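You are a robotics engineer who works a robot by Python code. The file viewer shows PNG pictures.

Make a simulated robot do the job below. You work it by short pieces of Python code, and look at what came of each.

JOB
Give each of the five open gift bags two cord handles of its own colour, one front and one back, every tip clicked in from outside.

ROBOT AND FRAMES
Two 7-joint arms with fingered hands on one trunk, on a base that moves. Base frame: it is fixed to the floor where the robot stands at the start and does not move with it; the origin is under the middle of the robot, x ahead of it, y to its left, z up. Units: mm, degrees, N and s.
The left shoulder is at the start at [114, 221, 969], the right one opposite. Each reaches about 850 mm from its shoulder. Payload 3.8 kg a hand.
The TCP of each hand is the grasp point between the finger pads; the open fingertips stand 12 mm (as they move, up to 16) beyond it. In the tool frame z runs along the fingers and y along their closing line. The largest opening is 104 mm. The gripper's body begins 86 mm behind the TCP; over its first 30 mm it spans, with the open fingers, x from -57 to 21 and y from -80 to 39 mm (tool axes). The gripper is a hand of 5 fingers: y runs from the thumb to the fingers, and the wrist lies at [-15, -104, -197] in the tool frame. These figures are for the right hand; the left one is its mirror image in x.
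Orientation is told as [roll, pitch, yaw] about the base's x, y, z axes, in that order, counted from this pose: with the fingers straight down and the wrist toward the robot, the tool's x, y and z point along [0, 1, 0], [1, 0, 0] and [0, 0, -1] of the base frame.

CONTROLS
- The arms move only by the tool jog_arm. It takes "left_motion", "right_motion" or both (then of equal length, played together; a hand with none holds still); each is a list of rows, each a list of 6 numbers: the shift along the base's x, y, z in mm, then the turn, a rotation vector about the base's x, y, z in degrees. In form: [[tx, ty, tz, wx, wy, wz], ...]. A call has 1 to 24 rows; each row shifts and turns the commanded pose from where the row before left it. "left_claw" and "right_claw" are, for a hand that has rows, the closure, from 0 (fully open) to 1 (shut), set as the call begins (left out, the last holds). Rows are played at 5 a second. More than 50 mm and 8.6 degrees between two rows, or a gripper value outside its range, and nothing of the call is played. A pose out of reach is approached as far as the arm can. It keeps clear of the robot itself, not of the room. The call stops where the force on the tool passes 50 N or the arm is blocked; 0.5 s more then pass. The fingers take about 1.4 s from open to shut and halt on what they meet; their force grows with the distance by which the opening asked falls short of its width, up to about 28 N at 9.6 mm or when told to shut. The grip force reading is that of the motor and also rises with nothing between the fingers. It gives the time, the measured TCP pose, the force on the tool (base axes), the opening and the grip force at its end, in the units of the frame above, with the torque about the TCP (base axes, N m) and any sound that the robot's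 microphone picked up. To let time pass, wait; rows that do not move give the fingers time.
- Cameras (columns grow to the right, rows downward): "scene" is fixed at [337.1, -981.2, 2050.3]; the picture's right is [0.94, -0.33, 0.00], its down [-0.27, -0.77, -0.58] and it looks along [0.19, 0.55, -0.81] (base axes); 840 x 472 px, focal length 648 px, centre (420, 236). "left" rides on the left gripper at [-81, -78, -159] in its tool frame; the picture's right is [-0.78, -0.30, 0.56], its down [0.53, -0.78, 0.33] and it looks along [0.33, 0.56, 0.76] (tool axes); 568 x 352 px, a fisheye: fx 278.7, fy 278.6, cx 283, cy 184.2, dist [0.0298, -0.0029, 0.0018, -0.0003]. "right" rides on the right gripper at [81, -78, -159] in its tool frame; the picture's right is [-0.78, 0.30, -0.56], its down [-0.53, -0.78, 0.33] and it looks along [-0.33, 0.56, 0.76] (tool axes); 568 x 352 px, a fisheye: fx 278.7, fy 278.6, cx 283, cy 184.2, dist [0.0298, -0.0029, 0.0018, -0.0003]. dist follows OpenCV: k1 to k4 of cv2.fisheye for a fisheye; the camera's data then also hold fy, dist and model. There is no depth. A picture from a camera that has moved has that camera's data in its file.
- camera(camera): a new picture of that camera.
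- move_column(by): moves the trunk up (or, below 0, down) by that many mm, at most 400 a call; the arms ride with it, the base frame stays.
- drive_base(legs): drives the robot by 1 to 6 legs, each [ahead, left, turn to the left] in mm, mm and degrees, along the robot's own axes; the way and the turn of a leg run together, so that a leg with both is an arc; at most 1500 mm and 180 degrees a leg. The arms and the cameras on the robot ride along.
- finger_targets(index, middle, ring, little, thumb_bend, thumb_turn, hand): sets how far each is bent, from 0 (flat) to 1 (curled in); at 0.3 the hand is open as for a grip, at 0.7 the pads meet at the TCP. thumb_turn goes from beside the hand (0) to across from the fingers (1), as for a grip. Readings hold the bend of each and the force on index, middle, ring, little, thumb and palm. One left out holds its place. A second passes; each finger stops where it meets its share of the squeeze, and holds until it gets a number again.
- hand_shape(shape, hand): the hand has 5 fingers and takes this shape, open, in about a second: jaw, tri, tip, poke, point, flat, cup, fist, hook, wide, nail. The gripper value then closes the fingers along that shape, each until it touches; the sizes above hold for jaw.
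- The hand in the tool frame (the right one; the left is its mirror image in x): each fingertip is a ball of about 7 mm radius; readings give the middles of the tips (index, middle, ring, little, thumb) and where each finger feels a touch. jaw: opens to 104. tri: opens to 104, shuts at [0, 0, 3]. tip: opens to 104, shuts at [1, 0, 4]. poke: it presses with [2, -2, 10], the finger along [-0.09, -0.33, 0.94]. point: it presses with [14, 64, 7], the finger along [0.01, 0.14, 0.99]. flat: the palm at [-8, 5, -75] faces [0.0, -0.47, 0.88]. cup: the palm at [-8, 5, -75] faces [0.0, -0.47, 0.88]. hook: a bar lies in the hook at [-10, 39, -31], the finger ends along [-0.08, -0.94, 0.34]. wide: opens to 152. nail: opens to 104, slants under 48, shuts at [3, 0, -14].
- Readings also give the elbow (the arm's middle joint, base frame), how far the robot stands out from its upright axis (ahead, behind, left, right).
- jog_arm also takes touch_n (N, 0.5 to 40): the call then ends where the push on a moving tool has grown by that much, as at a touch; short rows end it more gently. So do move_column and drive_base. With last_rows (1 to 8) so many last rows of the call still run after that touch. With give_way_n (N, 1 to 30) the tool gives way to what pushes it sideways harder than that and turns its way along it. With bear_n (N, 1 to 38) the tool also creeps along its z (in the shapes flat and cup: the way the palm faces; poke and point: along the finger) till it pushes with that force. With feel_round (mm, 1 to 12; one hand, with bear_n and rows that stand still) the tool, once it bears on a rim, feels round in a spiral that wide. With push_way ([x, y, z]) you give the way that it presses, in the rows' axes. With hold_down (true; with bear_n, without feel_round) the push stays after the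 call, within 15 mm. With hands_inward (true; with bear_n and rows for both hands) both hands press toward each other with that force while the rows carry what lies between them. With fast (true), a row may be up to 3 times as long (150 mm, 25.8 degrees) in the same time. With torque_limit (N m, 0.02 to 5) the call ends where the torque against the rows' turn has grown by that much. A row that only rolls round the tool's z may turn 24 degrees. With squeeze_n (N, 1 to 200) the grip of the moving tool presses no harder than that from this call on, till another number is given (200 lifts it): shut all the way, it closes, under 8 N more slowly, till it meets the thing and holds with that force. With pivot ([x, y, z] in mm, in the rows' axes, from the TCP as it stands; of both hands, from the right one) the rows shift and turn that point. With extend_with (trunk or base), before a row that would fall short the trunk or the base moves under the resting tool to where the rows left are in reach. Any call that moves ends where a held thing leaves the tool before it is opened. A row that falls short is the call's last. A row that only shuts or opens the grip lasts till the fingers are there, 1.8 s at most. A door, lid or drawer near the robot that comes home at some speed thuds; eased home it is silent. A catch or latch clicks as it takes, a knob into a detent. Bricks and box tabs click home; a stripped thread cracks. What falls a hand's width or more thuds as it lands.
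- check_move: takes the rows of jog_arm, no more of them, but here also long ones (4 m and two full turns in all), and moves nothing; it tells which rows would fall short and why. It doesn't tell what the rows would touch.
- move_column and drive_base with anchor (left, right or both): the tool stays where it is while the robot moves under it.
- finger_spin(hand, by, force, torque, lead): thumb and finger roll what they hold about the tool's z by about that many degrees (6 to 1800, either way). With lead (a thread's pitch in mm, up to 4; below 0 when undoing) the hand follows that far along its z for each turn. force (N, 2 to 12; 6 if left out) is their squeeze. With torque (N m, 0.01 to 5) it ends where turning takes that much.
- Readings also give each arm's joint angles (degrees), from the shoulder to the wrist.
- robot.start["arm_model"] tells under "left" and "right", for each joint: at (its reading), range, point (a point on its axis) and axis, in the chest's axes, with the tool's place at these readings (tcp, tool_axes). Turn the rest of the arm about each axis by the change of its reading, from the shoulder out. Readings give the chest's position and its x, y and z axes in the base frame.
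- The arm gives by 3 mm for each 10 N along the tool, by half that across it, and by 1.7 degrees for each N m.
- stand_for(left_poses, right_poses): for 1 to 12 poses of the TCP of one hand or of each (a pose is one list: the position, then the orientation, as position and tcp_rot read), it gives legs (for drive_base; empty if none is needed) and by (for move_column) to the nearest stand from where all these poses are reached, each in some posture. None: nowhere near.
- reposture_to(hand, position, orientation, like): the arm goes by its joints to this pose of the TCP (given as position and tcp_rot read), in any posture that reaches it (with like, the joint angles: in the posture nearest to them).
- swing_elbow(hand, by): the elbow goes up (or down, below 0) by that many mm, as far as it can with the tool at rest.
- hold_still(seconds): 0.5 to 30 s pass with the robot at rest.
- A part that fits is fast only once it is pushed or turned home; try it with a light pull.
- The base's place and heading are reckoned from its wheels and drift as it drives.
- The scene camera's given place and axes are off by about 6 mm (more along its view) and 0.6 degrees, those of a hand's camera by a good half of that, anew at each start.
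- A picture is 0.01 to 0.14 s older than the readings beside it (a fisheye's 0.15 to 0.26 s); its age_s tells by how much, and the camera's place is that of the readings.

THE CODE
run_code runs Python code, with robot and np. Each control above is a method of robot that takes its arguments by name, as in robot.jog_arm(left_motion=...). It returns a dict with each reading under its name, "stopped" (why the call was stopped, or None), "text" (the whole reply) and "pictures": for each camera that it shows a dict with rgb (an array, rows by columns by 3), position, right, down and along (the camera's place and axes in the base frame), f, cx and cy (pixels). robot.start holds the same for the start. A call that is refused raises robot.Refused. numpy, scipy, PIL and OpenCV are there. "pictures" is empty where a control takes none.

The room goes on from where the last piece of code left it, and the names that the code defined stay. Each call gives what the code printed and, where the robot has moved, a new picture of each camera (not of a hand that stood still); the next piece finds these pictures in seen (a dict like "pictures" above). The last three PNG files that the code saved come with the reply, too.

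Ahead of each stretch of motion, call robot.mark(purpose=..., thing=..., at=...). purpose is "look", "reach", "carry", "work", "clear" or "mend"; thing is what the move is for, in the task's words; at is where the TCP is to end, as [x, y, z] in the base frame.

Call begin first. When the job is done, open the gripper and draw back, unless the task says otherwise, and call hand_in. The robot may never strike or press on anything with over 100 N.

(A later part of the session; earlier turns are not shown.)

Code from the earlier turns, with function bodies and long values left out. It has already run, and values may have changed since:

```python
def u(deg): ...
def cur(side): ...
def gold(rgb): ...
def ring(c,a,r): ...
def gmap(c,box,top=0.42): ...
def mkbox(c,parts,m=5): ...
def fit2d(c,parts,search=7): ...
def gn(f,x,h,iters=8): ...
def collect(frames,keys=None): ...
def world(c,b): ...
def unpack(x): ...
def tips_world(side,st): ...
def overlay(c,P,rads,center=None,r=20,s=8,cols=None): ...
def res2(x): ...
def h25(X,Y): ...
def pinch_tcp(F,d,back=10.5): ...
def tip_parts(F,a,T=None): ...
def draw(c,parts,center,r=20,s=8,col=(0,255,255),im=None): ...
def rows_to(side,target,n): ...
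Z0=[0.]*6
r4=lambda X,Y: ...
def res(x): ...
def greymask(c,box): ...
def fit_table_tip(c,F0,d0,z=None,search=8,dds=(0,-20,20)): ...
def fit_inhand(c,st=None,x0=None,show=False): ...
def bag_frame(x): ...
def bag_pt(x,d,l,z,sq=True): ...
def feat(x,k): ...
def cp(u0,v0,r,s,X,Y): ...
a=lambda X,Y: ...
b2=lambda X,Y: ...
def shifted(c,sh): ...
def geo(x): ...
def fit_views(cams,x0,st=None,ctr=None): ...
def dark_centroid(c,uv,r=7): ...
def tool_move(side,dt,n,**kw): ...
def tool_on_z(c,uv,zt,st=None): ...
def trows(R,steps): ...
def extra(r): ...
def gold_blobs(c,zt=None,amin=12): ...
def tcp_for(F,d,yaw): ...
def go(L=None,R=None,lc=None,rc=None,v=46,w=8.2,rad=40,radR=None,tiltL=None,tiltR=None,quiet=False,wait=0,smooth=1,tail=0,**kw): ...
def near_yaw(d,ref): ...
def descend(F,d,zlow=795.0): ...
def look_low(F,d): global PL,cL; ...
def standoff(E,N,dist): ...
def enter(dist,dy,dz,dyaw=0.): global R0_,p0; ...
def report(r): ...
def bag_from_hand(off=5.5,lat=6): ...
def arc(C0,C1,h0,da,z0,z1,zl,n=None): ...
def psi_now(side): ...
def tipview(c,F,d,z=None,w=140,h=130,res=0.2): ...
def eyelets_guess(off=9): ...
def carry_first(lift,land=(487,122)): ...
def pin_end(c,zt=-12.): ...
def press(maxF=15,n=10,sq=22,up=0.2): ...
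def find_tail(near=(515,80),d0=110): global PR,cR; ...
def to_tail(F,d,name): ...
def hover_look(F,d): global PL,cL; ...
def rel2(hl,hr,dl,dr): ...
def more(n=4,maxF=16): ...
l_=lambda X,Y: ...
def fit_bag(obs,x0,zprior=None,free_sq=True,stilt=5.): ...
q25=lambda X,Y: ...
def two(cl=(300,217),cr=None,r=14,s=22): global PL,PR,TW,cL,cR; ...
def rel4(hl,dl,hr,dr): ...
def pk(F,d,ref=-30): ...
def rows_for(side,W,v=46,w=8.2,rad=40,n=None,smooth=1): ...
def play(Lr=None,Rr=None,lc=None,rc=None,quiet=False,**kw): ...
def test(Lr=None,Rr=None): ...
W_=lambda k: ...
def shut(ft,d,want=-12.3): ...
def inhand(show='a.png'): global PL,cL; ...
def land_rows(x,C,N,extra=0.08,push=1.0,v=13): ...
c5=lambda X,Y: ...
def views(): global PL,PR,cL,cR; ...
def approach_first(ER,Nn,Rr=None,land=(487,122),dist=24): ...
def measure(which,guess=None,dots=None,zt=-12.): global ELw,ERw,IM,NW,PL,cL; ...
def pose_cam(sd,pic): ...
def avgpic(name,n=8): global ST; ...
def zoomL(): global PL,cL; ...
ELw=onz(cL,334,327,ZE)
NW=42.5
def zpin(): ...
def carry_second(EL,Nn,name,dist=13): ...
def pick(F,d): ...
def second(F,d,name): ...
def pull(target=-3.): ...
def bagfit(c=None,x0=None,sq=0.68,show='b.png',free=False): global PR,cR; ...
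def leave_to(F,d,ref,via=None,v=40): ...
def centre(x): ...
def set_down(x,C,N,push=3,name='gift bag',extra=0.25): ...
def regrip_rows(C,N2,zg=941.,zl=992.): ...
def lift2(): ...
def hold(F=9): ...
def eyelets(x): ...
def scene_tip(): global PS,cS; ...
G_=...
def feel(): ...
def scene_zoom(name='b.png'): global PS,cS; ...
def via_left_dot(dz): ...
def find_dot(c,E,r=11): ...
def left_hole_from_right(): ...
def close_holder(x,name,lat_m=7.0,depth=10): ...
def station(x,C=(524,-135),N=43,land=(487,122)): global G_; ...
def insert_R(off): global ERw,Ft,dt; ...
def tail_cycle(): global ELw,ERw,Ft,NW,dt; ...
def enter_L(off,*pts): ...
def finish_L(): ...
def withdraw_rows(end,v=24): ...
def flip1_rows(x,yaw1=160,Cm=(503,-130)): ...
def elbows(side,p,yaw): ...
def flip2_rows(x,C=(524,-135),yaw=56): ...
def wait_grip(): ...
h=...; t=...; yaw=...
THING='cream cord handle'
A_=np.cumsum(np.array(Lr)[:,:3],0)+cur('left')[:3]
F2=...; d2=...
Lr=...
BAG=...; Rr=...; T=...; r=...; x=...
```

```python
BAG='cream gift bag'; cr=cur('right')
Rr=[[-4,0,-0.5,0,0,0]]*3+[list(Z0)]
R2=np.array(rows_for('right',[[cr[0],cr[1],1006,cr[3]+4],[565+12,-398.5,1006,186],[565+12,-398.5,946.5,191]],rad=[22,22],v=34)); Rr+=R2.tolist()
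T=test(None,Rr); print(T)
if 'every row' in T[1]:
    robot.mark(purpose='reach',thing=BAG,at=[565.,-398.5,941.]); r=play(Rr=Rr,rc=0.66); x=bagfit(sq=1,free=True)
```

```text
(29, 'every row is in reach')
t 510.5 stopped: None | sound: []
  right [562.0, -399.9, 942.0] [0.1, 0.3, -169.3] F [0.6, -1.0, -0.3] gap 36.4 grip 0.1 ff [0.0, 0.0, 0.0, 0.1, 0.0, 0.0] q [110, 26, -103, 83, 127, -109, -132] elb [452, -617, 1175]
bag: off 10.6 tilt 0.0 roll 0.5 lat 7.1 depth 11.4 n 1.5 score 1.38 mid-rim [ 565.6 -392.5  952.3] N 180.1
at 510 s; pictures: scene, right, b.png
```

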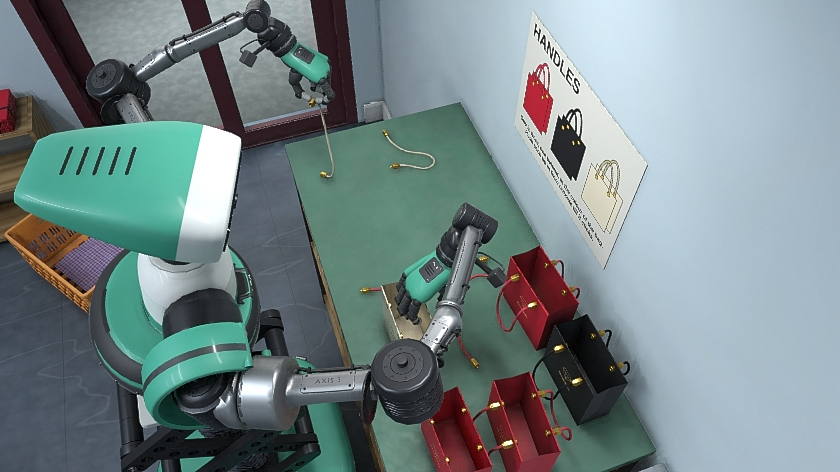

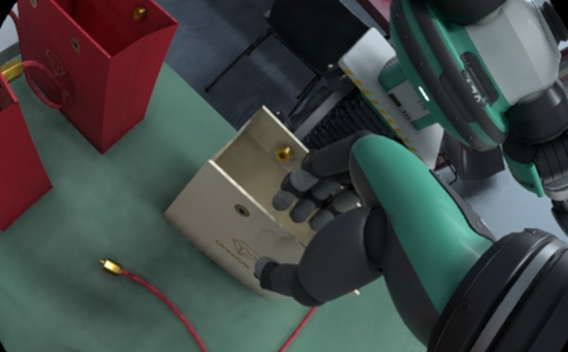

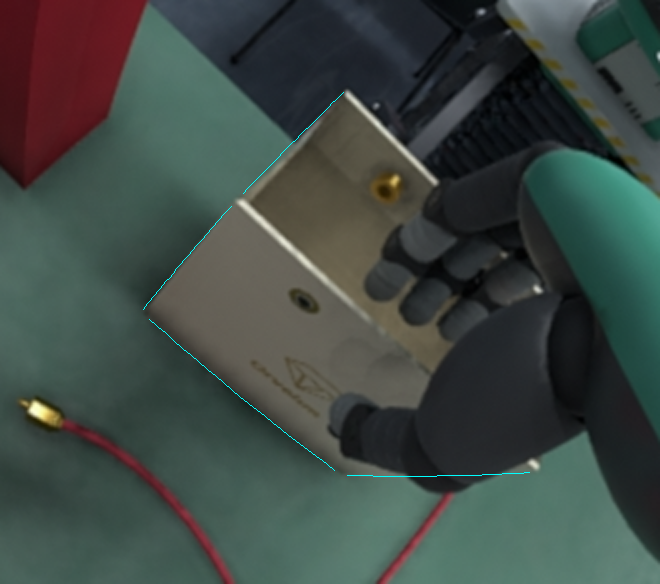

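```python
def find_dot_g(c,E,r=11):
    """like find_dot, but only where the surroundings are table on all sides"""
    return find_dot(c,E,r)
close_holder(x,BAG,depth=11)
if wait_grip():
    cr=cur('right'); Wa=arc(centre(x),np.array([524,-135,0.])+14*u(42),cr,54-cr[3],cr[2],cr[2]+30,cr[2]+30)[:-1]
    Rr=rows_for('right',Wa,rad=14,w=8); T=test(None,Rr); print(T)
    if 'every row' in T[1]:
        robot.mark(purpose='carry',thing=BAG,at=[493.,-154.,941.]); r=play(Rr=Rr); x=bagfit()
        if not r['stopped'] and x[4]<13 and abs(x[5])<4:
            def station(x,C=(524,-135),N=41.5,land=(487,122),extra=0.5):
                global G_
                set_down(x,C,N,name=BAG,extra=extra); hold(); x=bagfit(show=None)
                if abs(x[4])>3.5: print('not flat'); return None
                G_=eyelets(x); print(np.round(G_[0],1),np.round(G_[1],1))
                if not approach_first(G_[0],G_[2],dist=17,land=land): return None
                off=measure('R',G_,zt=zpin()); scene_tip(); return off
            off=station(x)
```

```text
holder [0.7 0.2 0.4] [563.8, -400.9, 943.5]
(19, 'every row is in reach')
t 517.1 stopped: None | sound: []
  right [506.3, -141.5, 970.3] [0.0, -0.1, 54.4] F [-0.5, 0.2, -0.1] gap 0.3 grip 26.2 ff [14.6, 8.1, 1.6, 0.1, 24.1, 0.0] q [158, -3, -128, 112, 115, -16, 45] elb [348, -477, 1362]
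bag: off 18.5 tilt 11.1 roll -0.3 lat 5.8 depth 10.3 n 0.1 score 1.56 mid-rim [ 510.2 -143.7  981.1] N 36.0
grip in bag [  0.1   5.8 -10.3] wlb path [ 525.5 -124.4  963.8   60. ] [ 494.2 -153.6  939.7   60. ]
down [495.1, -152.6, 944.3] [-0.3, -0.9, 5.0]
hold [495.6, -153.2, 941.0] [0.0, -1.5, 6.0]
bag: off 11.6 tilt 0.1 roll 0.7 lat 7.8 depth 11.8 n 1.2 score 1.43 mid-rim [ 500.1 -161.2  952.5] N 48.1
[ 570.1 -130.7  935.2] [518.1 -83.9 935.2]
t 522.8 stopped: None | sound: []
  left [597.0, -104.2, 924.4] [0.0, 0.0, -42.0] F [-0.1, 1.0, -0.2] gap 6.7 grip 5.6 ff [3.7, 0.0, 0.1, 0.1, 3.7, 0.1] q [89, 74, -80, 122, 83, -55, 7] elb [286, 198, 1114]
[[-3.1, 3.7, -9.1], None, None, None, [-3.0, -8.2, -10.1]]
dots q 0.23 0.24 spacing 69.8 N 48.0 [ 573.7 -128.8  935.2] [521.8 -82.1 935.2]
pin end [-21.1  -1.7  -9.3] hole [-34.2  -1.2 -10.3] offset [-13.1   0.5  -1. ]
tip in tool [-14.3  -1.8  -9.8   1.5  -1. ] 14.3 pin end [-20.9  -1.7  -9.7] touch z -9.299999999999999
at 523 s; pictures: scene, right, left, b.png, a.png
```

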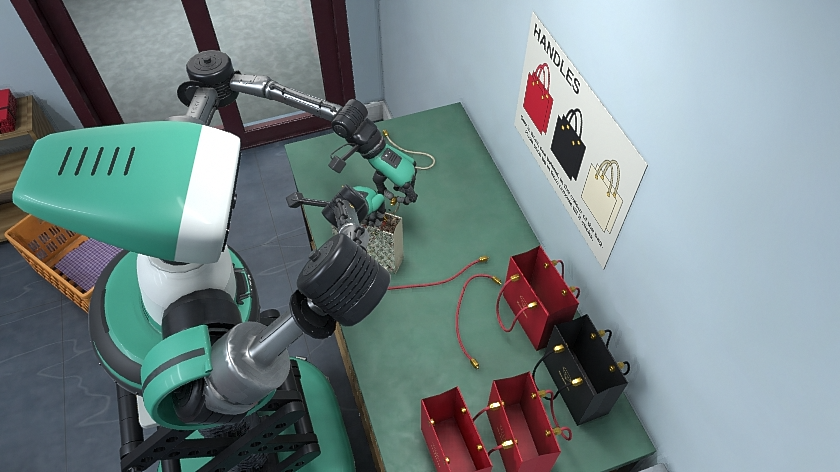

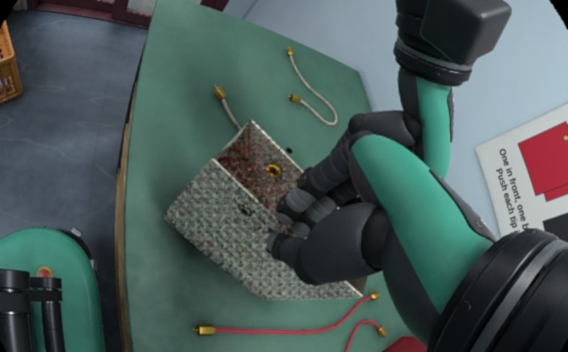

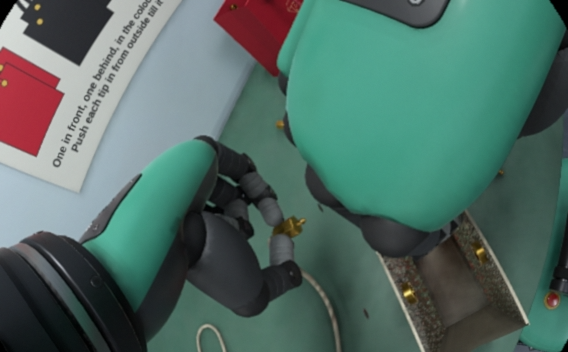

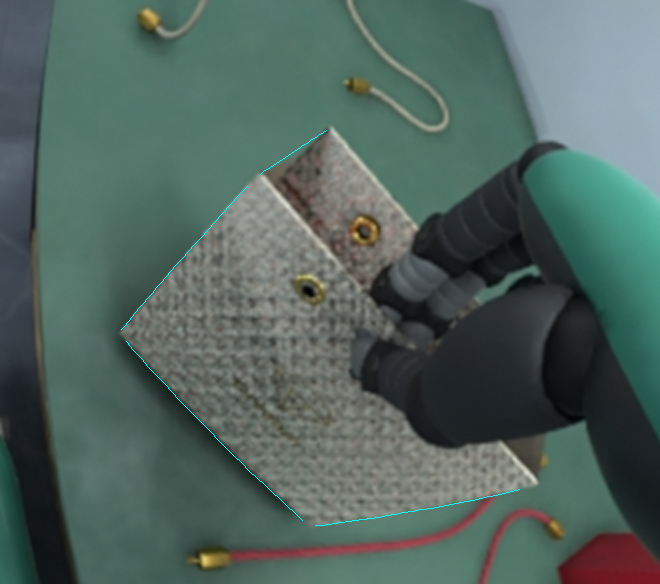

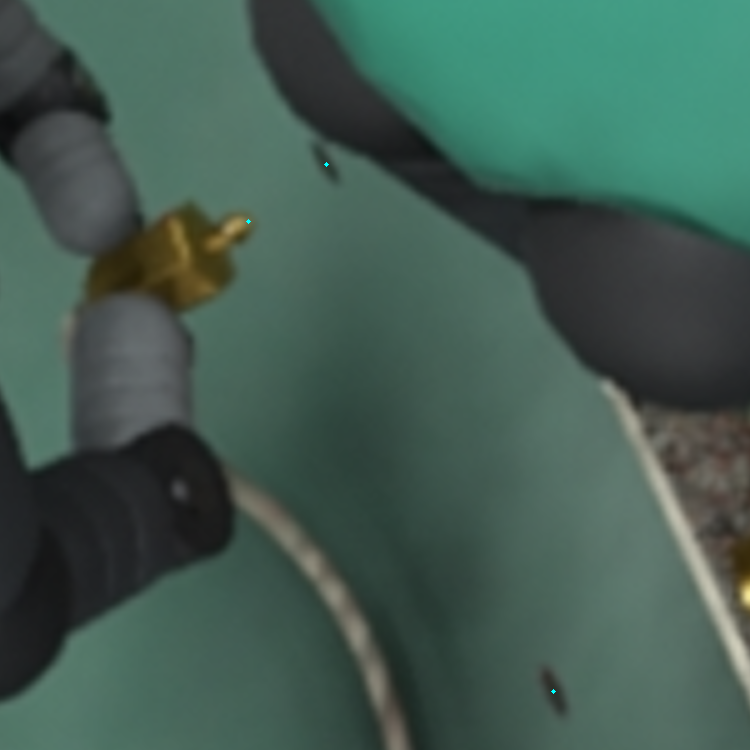

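```python
if insert_R(off): off=tail_cycle()
```

```text
aim [-13.1   0.6  -0.6]
moved [-16.4   0.5  -0.4] F [ 0.9 -0.3  0.7] gap 6.3 ff 3.7 4.2 tips [-3.7, 9.0, -12.9] [-3.5, -12.7, -15.6] H [496.8, -154.6, 940.5] [0.9, -0.9, 7.2] heard None | stopped in row 8 (left
moved [-31.2   3.8   0.1] F [6.  1.  0.5] gap 4.7 ff 22.1 21.4 tips [-2.3, 8.7, -13.9] [-2.1, -12.2, -13.4] H [494.4, -154.5, 939.7] [-2.7, -5.1, 6.7] heard snap | stopped in row 3 (left
5.3 the left tool went since the first touch: [-6.1, -12.1, 0.2]
moved [-24.4   3.8   0.2] F [ 0.3 -0.2  0.6] gap 4.6 ff 21.1 21.9 tips [-5.2, 9.3, -14.3] [-2.9, -12.2, -13.8] H [495.0, -153.6, 939.9] [2.3, -0.7, 8.7] heard None | 
tail [516.9  74.1 806. ] 120.3 0.97
t 536.8 stopped: None | sound: []
  left [524.3, 57.5, 825.4] [-0.1, 0.0, -150.0] F [0.2, 0.5, -0.2] gap 22.6 grip 0.0 ff [0.1, 0.1, 0.0, 0.1, 0.0, 0.1] q [79, 68, -81, 89, 111, -104, -128] elb [312, 188, 1082]
hover [515.  73. 806.] 121.5 0.98
bag: off 14.6 tilt -0.3 roll 0.5 lat 5.5 depth 11.3 n 1.1 score 1.31 mid-rim [ 498.3 -158.9  949.8] N 44.9
t 538.9 stopped: None | sound: []
  left [519.4, 61.4, 794.6] [0.0, -0.2, -148.3] F [-0.3, -0.9, 3.0] gap 23.4 grip 0.1 ff [2.8, 0.0, 0.1, 0.0, 0.1, 0.0] q [76, 67, -81, 87, 110, -100, -129] elb [314, 187, 1073]
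[0.02, 0.06, 0.82]
tip [515.8  72.1 806.6] 121.9 q 0.99 face in tool [-12.1  -1.1 -13.4] dyaw 0.2
shut: gap 10.2 ff 3.5 3.4 [[-3.6, 5.5, -12.2], None, None, None, [-2.8, -8.0, -12.9]]
t 545.0 stopped: None | sound: []
  left [546.6, -61.6, 924.2] [0.3, 0.2, -45.1] F [-0.1, -0.4, -0.5] gap 8.3 grip 5.0 ff [3.3, 0.1, 0.0, 0.0, 3.6, 0.0] q [78, 88, -69, 130, 91, -53, -4] elb [221, 215, 1122]
[[-3.2, 5.4, -12.6], None, None, None, [-3.5, -7.0, -13.3]]
dot q 0.23 [523.2 -82.6 935.2] guess [520.5 -82.8 935.2]
pin end [-20.3  -2.1 -12.7] hole [-32.5  -1.9 -11.5] offset [-12.2   0.2   1.1]
at 546 s; pictures: scene, left, b.png, a.png
```

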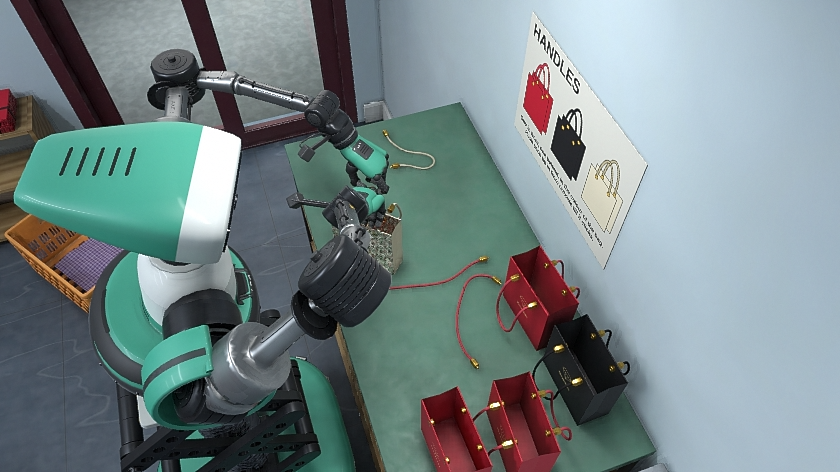

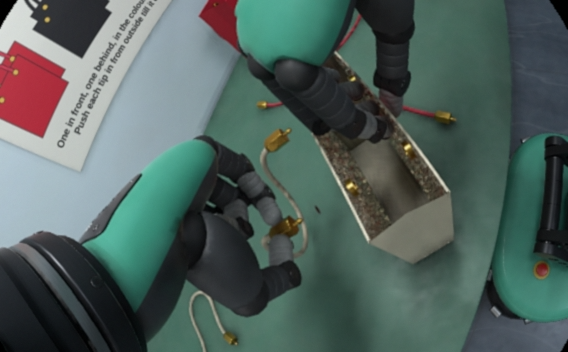

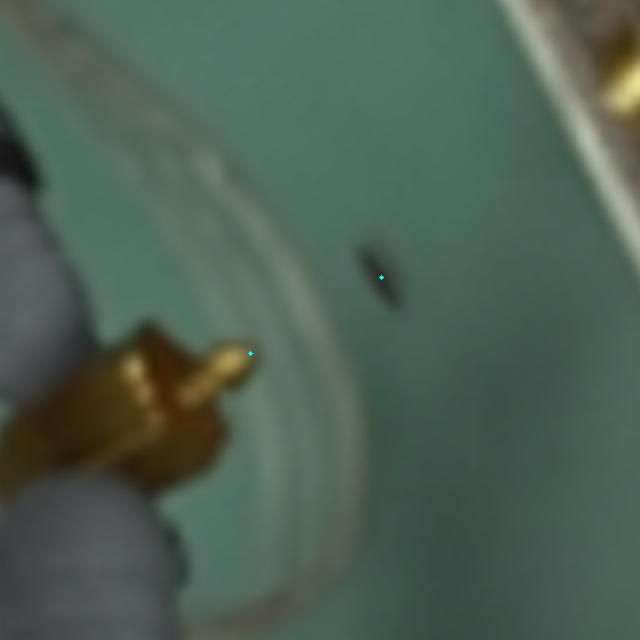

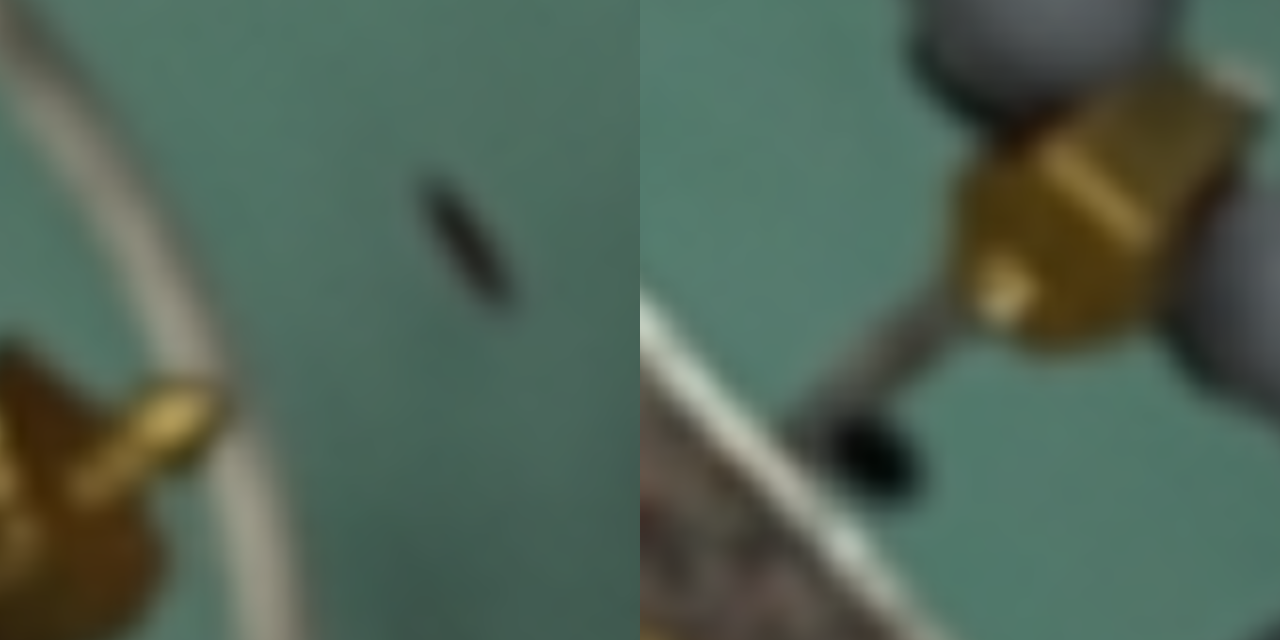

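```python
r=enter_L(off,(178,420),(464,244),(1003,292),(874,462))
```

```text
two-view offset [-11.    1.4   3.1] [[-0.5, -0.3], [-0.4, -0.0]] [[-0.4, -0.2], [-0.4, -0.0]]
[-11.7   0.7   1.9]
moved [-15.    0.9   1.7] F [ 1.1  0.2 -0.2] gap 8.0 ff 3.6 3.8 tips [-3.0, 10.0, -13.9] [-1.1, -13.6, -15.2] H [495.4, -154.2, 937.9] [-1.5, 1.1, 7.6] heard None | stopped in row 9 (left
at 548 s; pictures: scene, left, a.png
```

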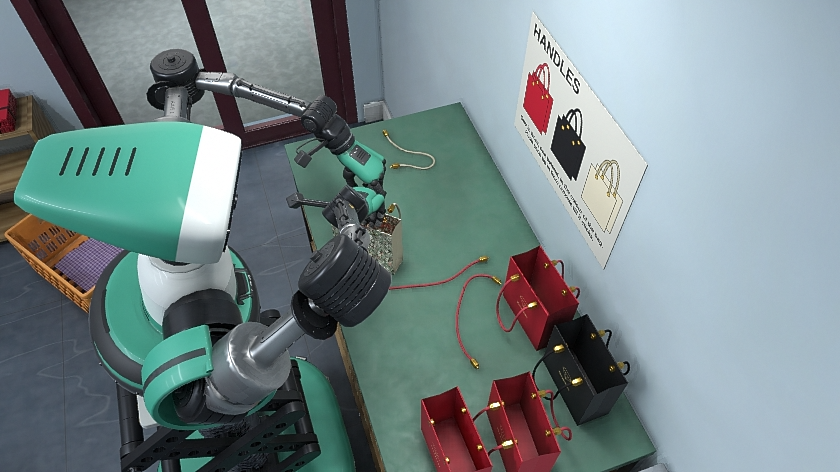

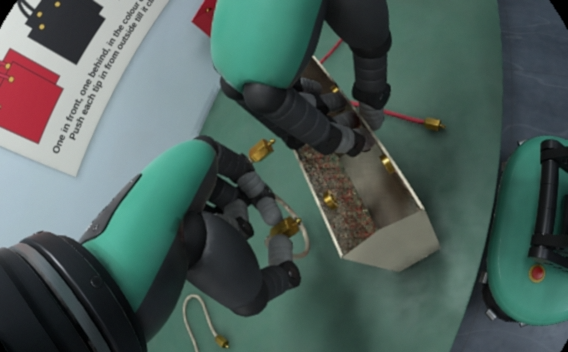

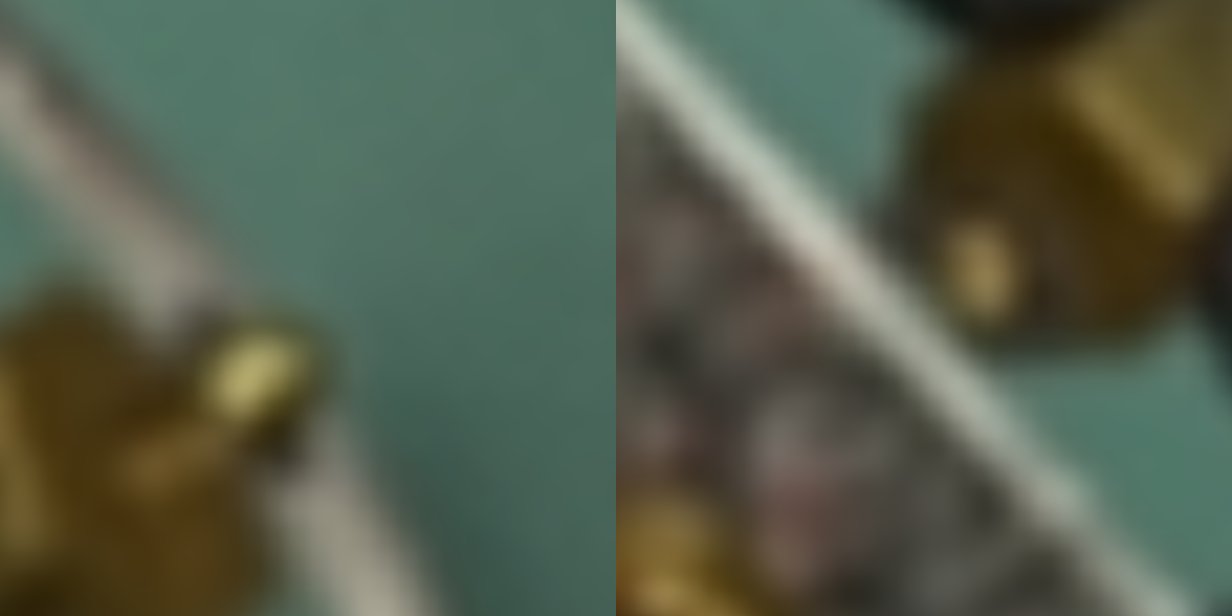

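```python
if finish_L():
    x=bagfit(show=None); F1,d1=find_tail(near=(657,101),d0=-172)
    Lr=leave_to(F1,d1,-85,v=30); Rr,at=flip1_rows(x); T=test(Lr,Rr); print(T)
    if 'every row' in T[1]:
        robot.mark(purpose='work',thing=BAG,at=at); r=play(Lr,Rr,lc=0.78); F1,d1=hover_look(F1,d1); x=bagfit()
```

```text
moved [-24.    0.4  -0.6] F [10.  -2.1 -2.4] gap 5.9 ff 20.5 21.9 tips [-4.0, 9.3, -13.3] [-1.4, -12.3, -15.3] H [494.4, -154.7, 937.5] [-6.1, -6.1, 9.7] heard snap | 
moved [-16.3  -1.   -1.6] F [-4.   0.1 -0.3] gap 5.7 ff 21.3 20.7 tips [-4.0, 9.1, -14.0] [-4.4, -12.9, -15.2] H [496.5, -152.1, 939.4] [2.2, 3.0, 7.8] heard None | 
bag: off 14.9 tilt -0.1 roll 0.5 lat 6.2 depth 11.3 n 1.0 score 1.28 mid-rim [ 498.8 -158.3  948.6] N 44.7
tail [632.7   1.2 806. ] -170.4 0.71
(20, 'every row is in reach')
t 558.8 stopped: None | sound: []
  left [650.5, 4.5, 825.0] [-0.3, -0.1, -80.3] F [0.2, 0.2, 0.1] gap 22.3 grip 0.1 ff [0.1, 0.2, 0.0, 0.0, 0.0, 0.1] q [72, 62, -70, 80, 114, -70, -72] elb [327, 174, 1064]
  right [513.3, -146.3, 957.7] [0.0, -0.1, 159.9] F [-1.0, -0.2, -0.7] gap 0.2 grip 25.9 ff [14.8, 4.3, 4.1, 0.1, 23.2, 0.1] q [103, -4, -90, 64, 131, -92, -90] elb [469, -461, 1148]
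hover [640.1  -8.3 806. ] -190.4 -inf
bag: off 14.6 tilt 0.7 roll 0.5 lat 6.4 depth 12.6 n 1.6 score 1.22 mid-rim [ 517.8 -141.8  970.9] N 145.4
at 559 s; pictures: scene, right, left, a.png, b.png
```

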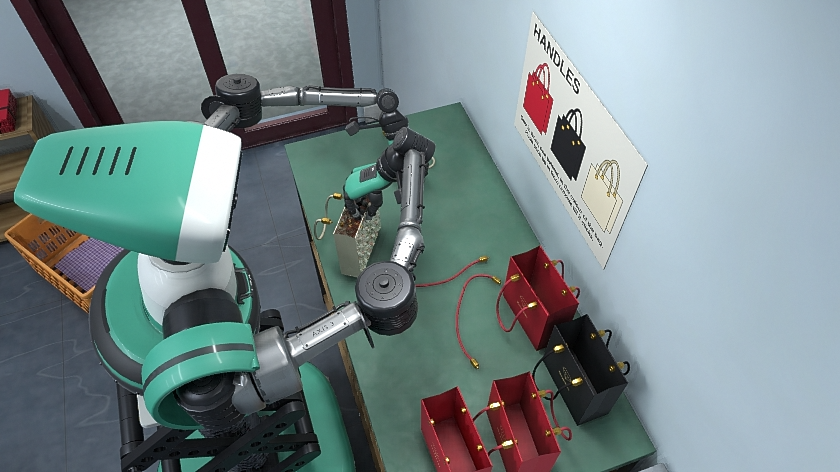

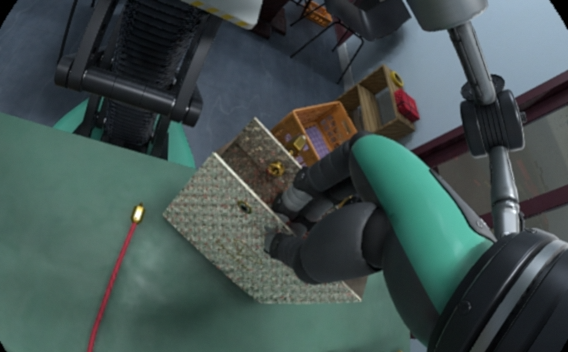

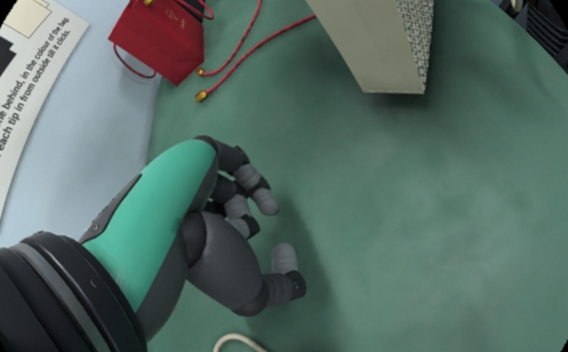

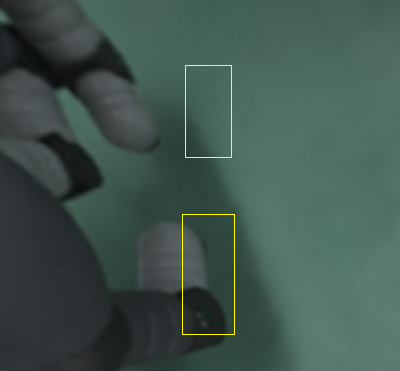

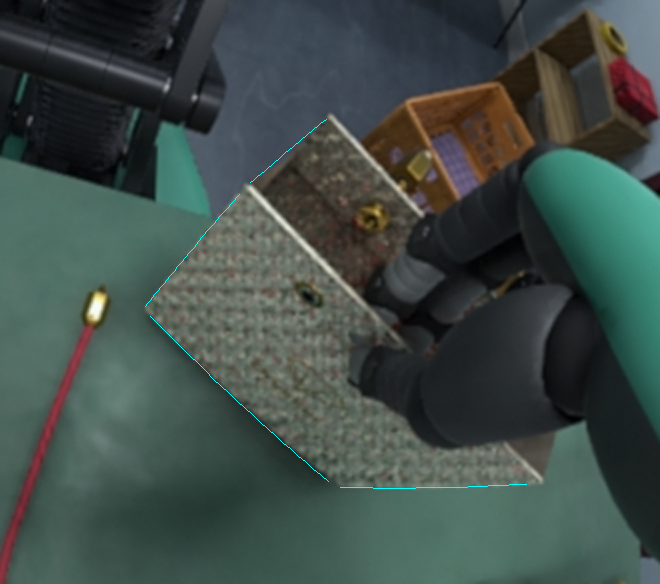

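```python
F1,d1=np.array([651.,100.,806]),-170.; yaw=near_yaw(d1,-80); t=tcp_for(F1,d1,yaw); h=t-5*u(d1)
Wl=land_rows(x,(503,-130),x[3],extra=0.5,push=2); Rr=rows_for('right',Wl,v=11,rad=5)
Lr=rows_for('left',[[h[0],h[1],828,yaw]],v=22)
robot.mark(purpose='mend',thing=THING,at=[float(t[0]),float(t[1]),792.5])
r=play(Lr,Rr); F1,d1=hover_look(F1,d1); x=bagfit(show=None); Cm=centre(x)
def regrip_rows(C,N2,zg=944.,zl=995.):
    cr=cur('right'); t=np.array([C[0],C[1],0])-34.75*u(N2)+4*u(N2+90); y2=N2+12; da=y2-cr[3]
    return W_(3)+rows_for('right',[[cr[0],cr[1],zl,cr[3]+0.03*da],[t[0],t[1],zl,y2-0.03*da],[t[0],t[1],zg,y2]],rad=20,v=30),[float(t[0]),float(t[1]),941.]
Rr,at=regrip_rows(Cm,x[3]-180); T=test(None,Rr); print(T)
if abs(x[4])<3.5 and 'every row' in T[1]:
    robot.mark(purpose='reach',thing=BAG,at=at); r=play(Rr=Rr,rc=0.68); x=bagfit(sq=1,free=True)
```

```text
grip in bag [  1.6   6.4 -12.6] wrb path [ 525.6 -151.   952.   160. ] [ 526.7 -154.1  938.4  160. ]
t 560.6 stopped: None | sound: []
  left [668.6, 103.2, 828.0] [-0.1, 0.0, -80.2] F [0.5, -1.1, 0.9] gap 22.3 grip 0.1 ff [0.0, 0.0, 0.0, 0.0, 0.1, 0.0] q [74, 59, -66, 59, 115, -82, -87] elb [342, 161, 1065]
  right [527.9, -154.4, 939.1] [0.0, -0.1, 159.9] F [0.7, -0.5, 1.8] gap 0.2 grip 25.7 ff [14.9, 4.5, 3.9, 0.0, 23.5, 0.0] q [101, -4, -91, 62, 129, -92, -93] elb [469, -465, 1136]
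hover [653.2  99.1 806. ] -184.3 0.98
bag: off 14.8 tilt 0.2 roll 0.4 lat 6.2 depth 12.6 n 1.0 score 1.25 mid-rim [ 531.6 -150.3  950.9] N 145.1
(29, 'every row is in reach')
t 568.5 stopped: None | sound: []
  right [476.9, -106.6, 942.2] [0.0, -0.1, -22.4] F [0.8, -0.2, 0.0] gap 35.0 grip 0.0 ff [0.0, 0.0, 0.0, 0.0, 0.0, 0.0] q [119, -18, -99, 91, 80, -99, 130] elb [433, -393, 1219]
bag: off 12.0 tilt 0.5 roll 0.9 lat 9.0 depth 11.7 n 0.9 score 1.44 mid-rim [ 472.  -113.2  954.5] N -34.4
at 568 s; pictures: scene, right, left, a.png, b.png
```

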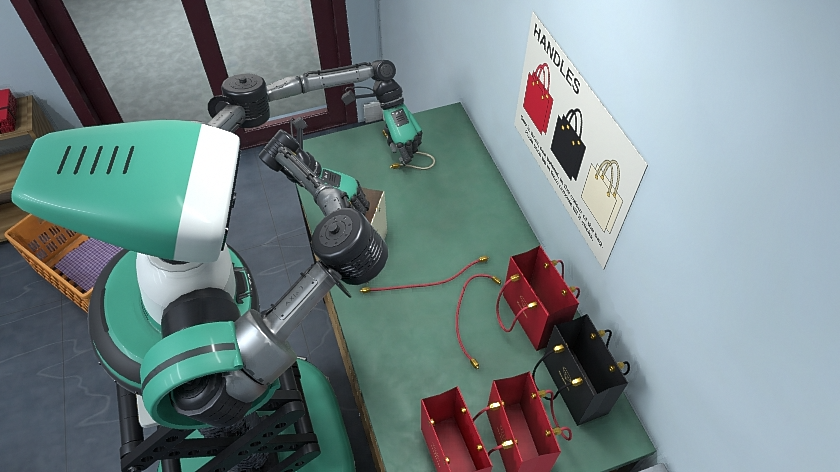

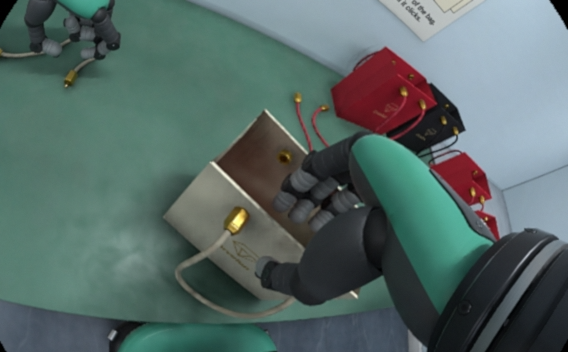

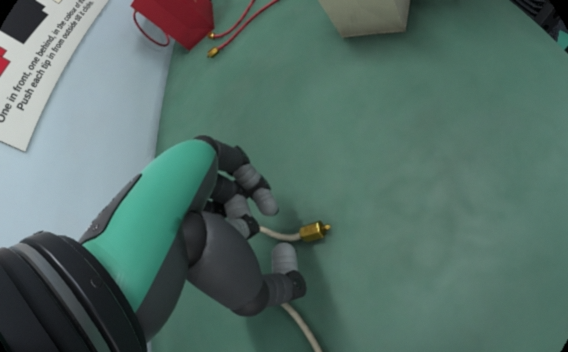

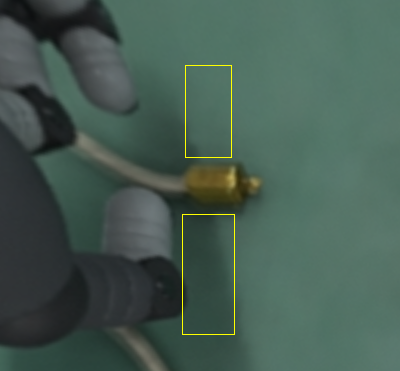

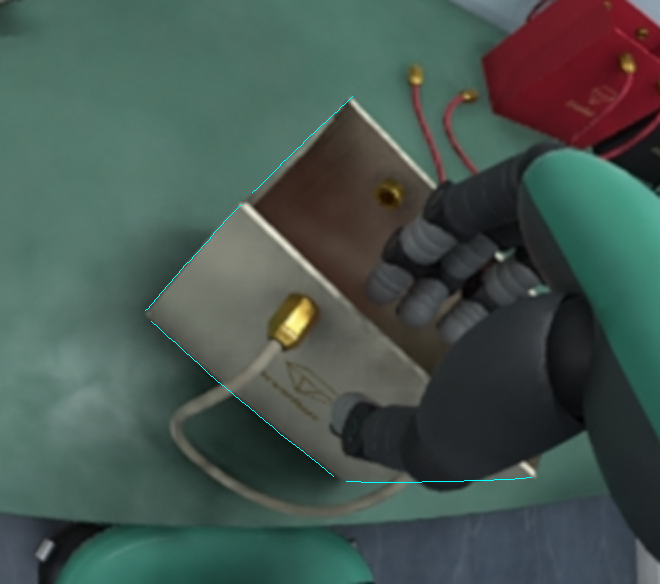

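```python
close_holder(x,BAG,depth=11)
t=tcp_for(F1,d1,near_yaw(d1,-85)); robot.mark(purpose='reach',thing=THING,at=[float(t[0]),float(t[1]),792.5])
okL=pick(F1,d1)
if okL and wait_grip():
    robot.mark(purpose='carry',thing='cream cord handle and cream gift bag',at=[487.,122.,1050.])
    if lift2():
        cl=cur('left')
        Lr=rows_for('left',[[cl[0]+6,cl[1]+4,890,cl[3]+4],[650,135,1118,-62],[497,125,1118,-35],[487,122,1050,-35]],rad=[50,40,40],smooth=4,v=40)
        Rr,at=flip2_rows(x,yaw=54); T=test(Lr,Rr); print(T)
        if 'every row' in T[1]:
            r=play(Lr,Rr); x=bagfit()
            if not r['stopped'] and x[4]<13 and abs(x[5])<4: off=station(x,N=float(np.clip(x[3],38,43)))
```

```text
holder [-1.6 -1.6  0.7] [476.4, -107.4, 944.2]
t 572.5 stopped: None | sound: []
  left [667.5, 97.0, 792.6] [0.3, -0.3, -94.0] F [-0.3, -1.0, 2.9] gap 22.8 grip 0.1 ff [2.9, 0.0, 0.0, 0.1, 0.0, 0.0] q [74, 52, -68, 48, 114, -88, -104] elb [366, 138, 1048]
[0.13, -0.13, 1.61]
tip [653.5  96.8 806.4] -182.9 q 0.97 face in tool [-14.1  -0.3 -13.5] dyaw 1.1
shut: gap 10.6 ff 4.4 3.5 [[-4.0, 8.1, -12.0], None, None, None, [-1.9, -7.8, -12.6]]
lift 7.7 3.2 3.5 None
(18, 'every row is in reach')
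t 579.3 stopped: None | sound: []
  left [487.7, 121.1, 1049.3] [-0.1, -0.1, -35.1] F [-0.8, 0.1, 1.7] gap 7.3 grip 5.0 ff [3.7, 0.0, 0.1, 0.0, 3.6, 0.0] q [96, 112, -66, 118, 118, -74, -26] elb [100, 208, 1142]
  right [504.8, -144.8, 967.8] [-0.3, 0.3, 53.5] F [0.2, 0.4, -0.3] gap 0.7 grip 25.9 ff [16.8, 4.1, 3.7, 0.0, 24.8, 0.0] q [111, 16, -92, 113, 72, -61, 52] elb [464, -565, 1180]
bag: off 10.4 tilt 5.1 roll 1.0 lat 5.7 depth 11.2 n 0.7 score 1.43 mid-rim [ 507.7 -148.1  979.2] N 43.2
grip in bag [  0.7   5.7 -11.2] wrb path [ 511.9 -143.6  958.7   53.4] [ 495.2 -154.1  938.8   53.4]
down [495.5, -153.3, 942.7] [0.6, -1.2, 9.6]
hold [495.5, -153.3, 942.7] [1.7, -0.7, 9.6]
bag: off 9.9 tilt -1.7 roll 0.8 lat 6.0 depth 13.1 n 0.7 score 1.29 mid-rim [ 499.6 -159.6  956. ] N 43.6
[ 571.8 -134.6  935.2] [523.5 -83.9 935.2]
t 584.5 stopped: None | sound: []
  left [600.3, -109.2, 923.7] [0.0, -0.1, -46.3] F [0.1, -0.8, 0.1] gap 7.0 grip 4.9 ff [4.2, 0.0, 0.0, 0.0, 4.0, 0.0] q [87, 72, -77, 120, 86, -55, 1] elb [296, 201, 1107]
[[-2.2, 4.0, -8.8], None, None, None, [-2.7, -7.3, -10.4]]
dots q 0.2 0.18 spacing 71.1 N 43.1 [ 576.4 -133.9  935.2] [527.9 -81.9 935.2]
pin end [-20.6  -1.7  -9.3] hole [-34.2   2.  -11.1] offset [-13.6   3.8  -1.8]
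tip in tool [-13.7  -1.9 -10.   -0.   -0.5] 14.8 pin end [-20.3  -1.9 -10. ] touch z -9.3
at 585 s; pictures: scene, right, left, b.png, a.png
```

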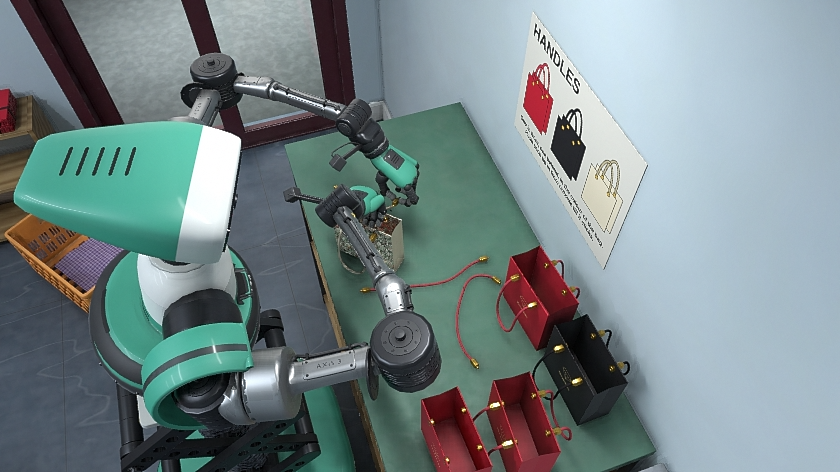

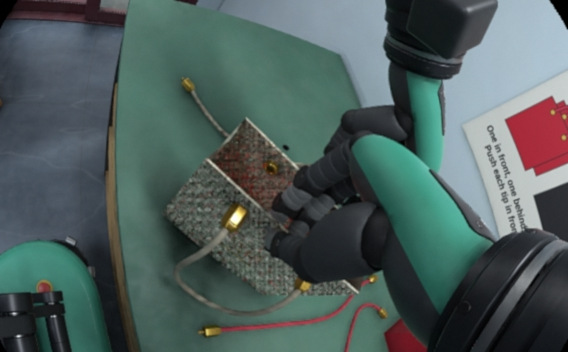

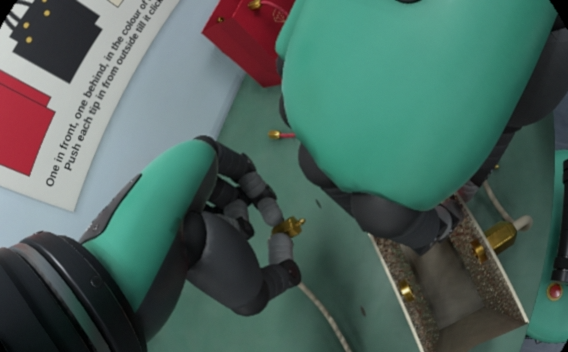

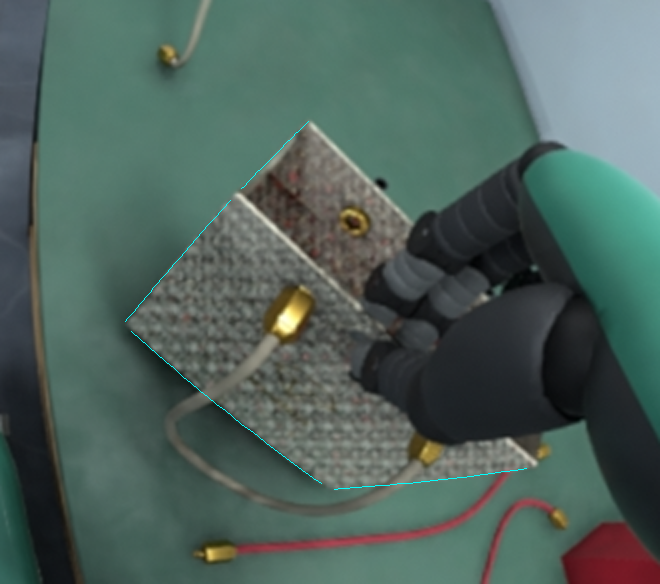

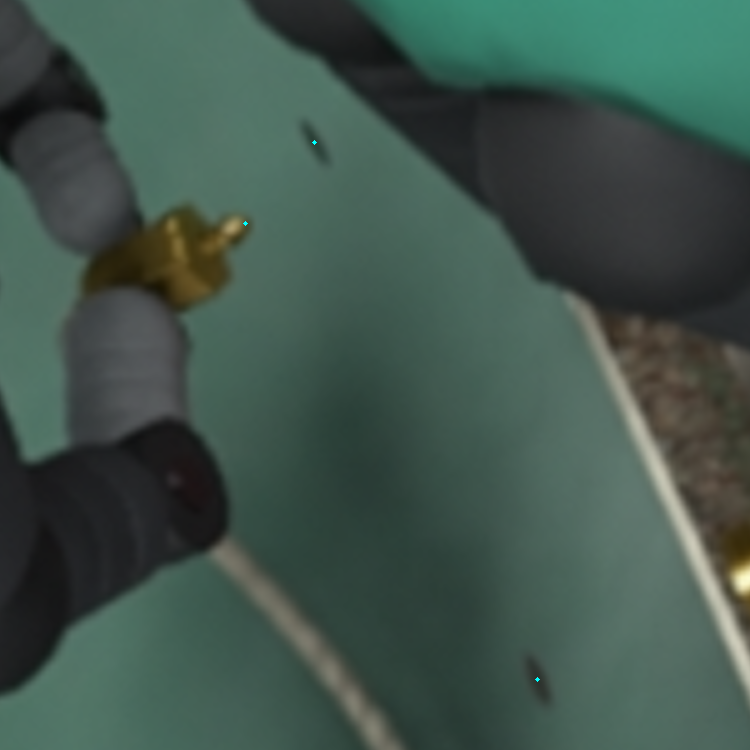

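```python
ZE=937.3; off=measure('R',(ERw,ELw,NW),zt=-9.6); okR=insert_R(off); ZE=935.2
if okR: off=tail_cycle()
```

```text
dots q 0.21 0.19 spacing 70.2 N 43.0 [ 575.1 -133.6  937.3] [527.2 -82.2 937.3]
pin end [-20.7  -1.9  -9.6] hole [-34.9   0.9 -13.2] offset [-14.3   2.8  -3.6]
aim [-14.2   2.5  -3.2]
moved [-17.4   2.6  -4.3] F [1.5 0.3 0.1] gap 6.5 ff 4.3 4.4 tips [-4.4, 9.7, -13.8] [-2.5, -13.0, -14.5] H [494.5, -153.1, 942.5] [-1.1, 0.1, 7.3] heard None | stopped in row 9 (left
moved [-29.3   5.4  -3.4] F [ 5.9  0.5 -0.6] gap 4.8 ff 19.9 19.8 tips [-4.2, 9.4, -13.3] [-2.1, -11.4, -13.0] H [495.0, -153.6, 941.7] [-5.1, -4.6, 8.1] heard snap | stopped in row 3 (left
4.8 the left tool went since the first touch: [-5.6, -8.3, 0.6]
moved [-22.9   5.   -3.5] F [-2.9 -1.8  2.2] gap 4.2 ff 19.6 22.8 tips [-3.7, 8.3, -14.5] [-2.9, -12.6, -14.8] H [496.6, -152.1, 942.8] [2.1, 0.7, 8.4] heard None | 
tail [503.1  70.6 806. ] 117.1 0.98
t 598.3 stopped: None | sound: []
  left [511.1, 54.3, 827.8] [0.3, -0.1, -153.0] F [-1.2, 0.0, -0.2] gap 23.0 grip 0.1 ff [0.1, 0.1, 0.0, 0.0, 0.1, 0.0] q [74, 69, -75, 93, 110, -105, -128] elb [300, 190, 1076]
hover [502.   70.4 806. ] 116.8 0.98
bag: off 11.8 tilt -1.4 roll 0.7 lat 6.6 depth 12.9 n 0.8 score 1.32 mid-rim [ 498.4 -158.1  955.2] N 41.9
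t 600.5 stopped: None | sound: []
  left [505.0, 58.3, 793.1] [-0.4, 0.1, -152.9] F [-1.1, 1.4, 2.1] gap 23.7 grip 0.2 ff [2.4, 0.0, 0.1, 0.0, 0.0, 0.0] q [73, 69, -79, 92, 108, -101, -130] elb [304, 189, 1073]
[-0.52, 0.03, 1.71]
tip [502.1  66.7 806. ] 119.2 q 0.98 face in tool [-10.   -1.3 -13.3] dyaw 2.1
shut: gap 9.2 ff 7.0 4.9 [[-4.3, 8.0, -12.0], None, None, None, [-2.2, -8.1, -13.0]]
t 607.7 stopped: None | sound: []
  left [548.0, -65.3, 923.5] [0.0, 0.2, -48.4] F [0.2, -0.3, 0.4] gap 7.5 grip 5.5 ff [3.1, 0.0, 0.1, 0.1, 3.5, 0.1] q [75, 87, -66, 128, 94, -54, -9] elb [226, 216, 1120]
[[-4.1, 4.2, -12.9], None, None, None, [-2.3, -7.5, -13.0]]
dot q 0.31 [529.7 -83.4 935.2] guess [524.6 -83.2 935.2]
pin end [-20.5  -3.1 -12.7] hole [-28.5   1.5 -12.5] offset [-8.   4.7  0.1]
at 609 s; pictures: scene, left, b.png, a.png
```

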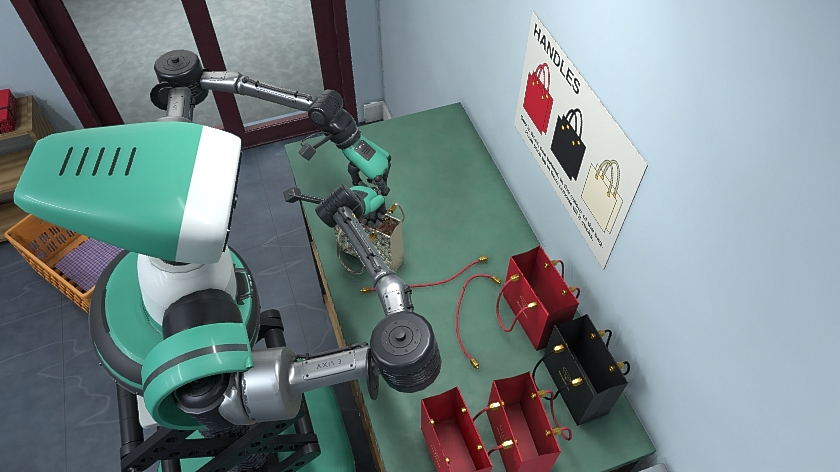

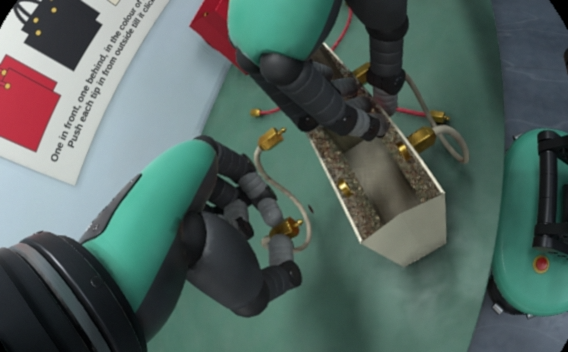

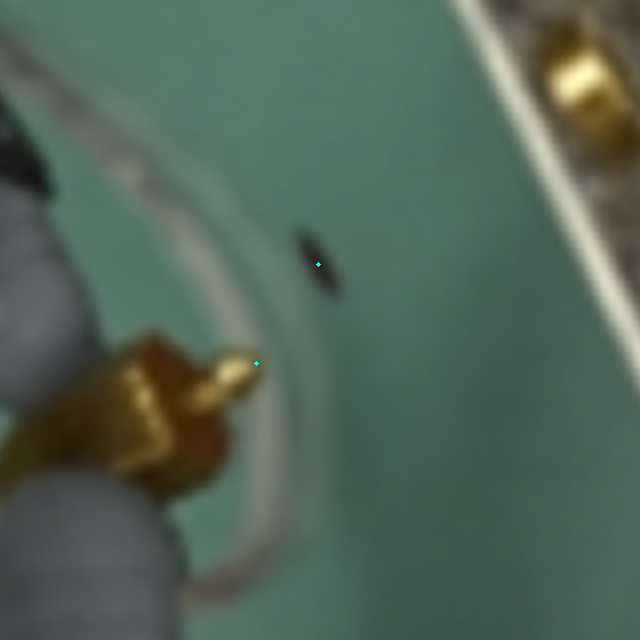

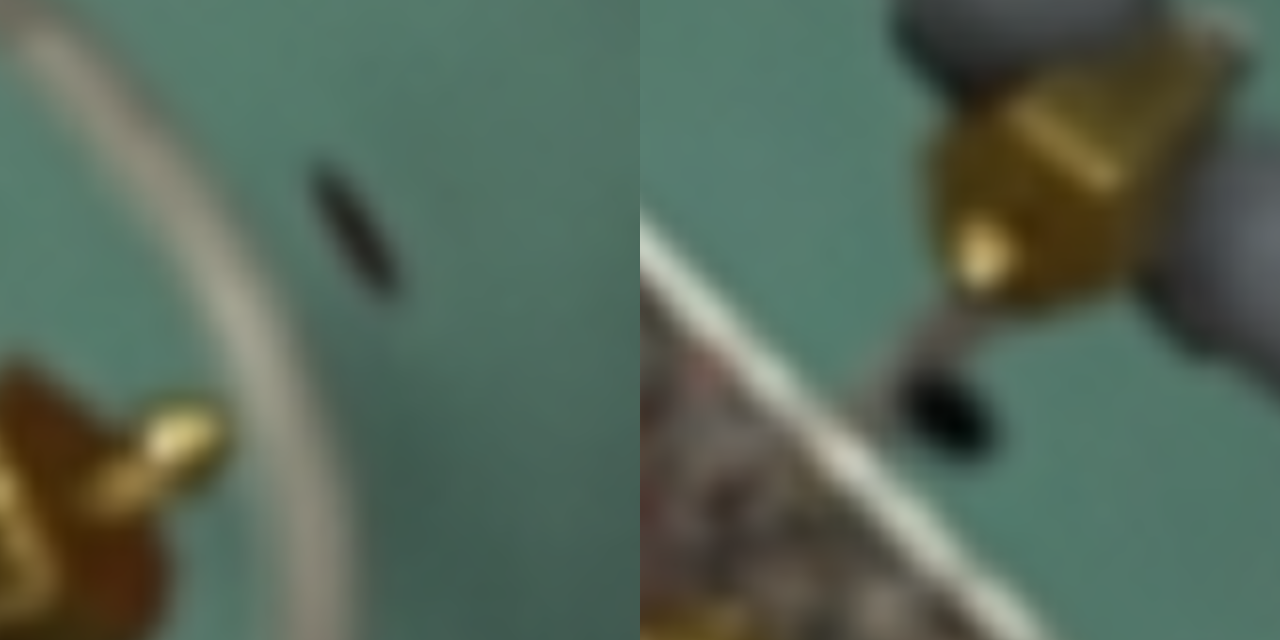

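```python
r=enter_L(off+[-0.6,-0.8,-1.5],(185,440),(355,235),(984,257),(945,413))
```

```text
two-view offset [-7.9  3.9  0.5] [[0.1, 0.1], [0.1, 0.0]] [[0.3, 0.2], [0.3, 0.0]]
[-8.3  3.9 -0.7]
moved [-12.7   4.4  -2.4] F [ 1.8  0.4 -0.5] gap 7.4 ff 3.3 4.0 tips [-3.6, 8.9, -13.7] [-2.8, -13.0, -14.9] H [495.6, -152.5, 942.4] [-1.1, -1.1, 8.8] heard None | stopped in row 9 (left
at 611 s; pictures: scene, left, a.png
```

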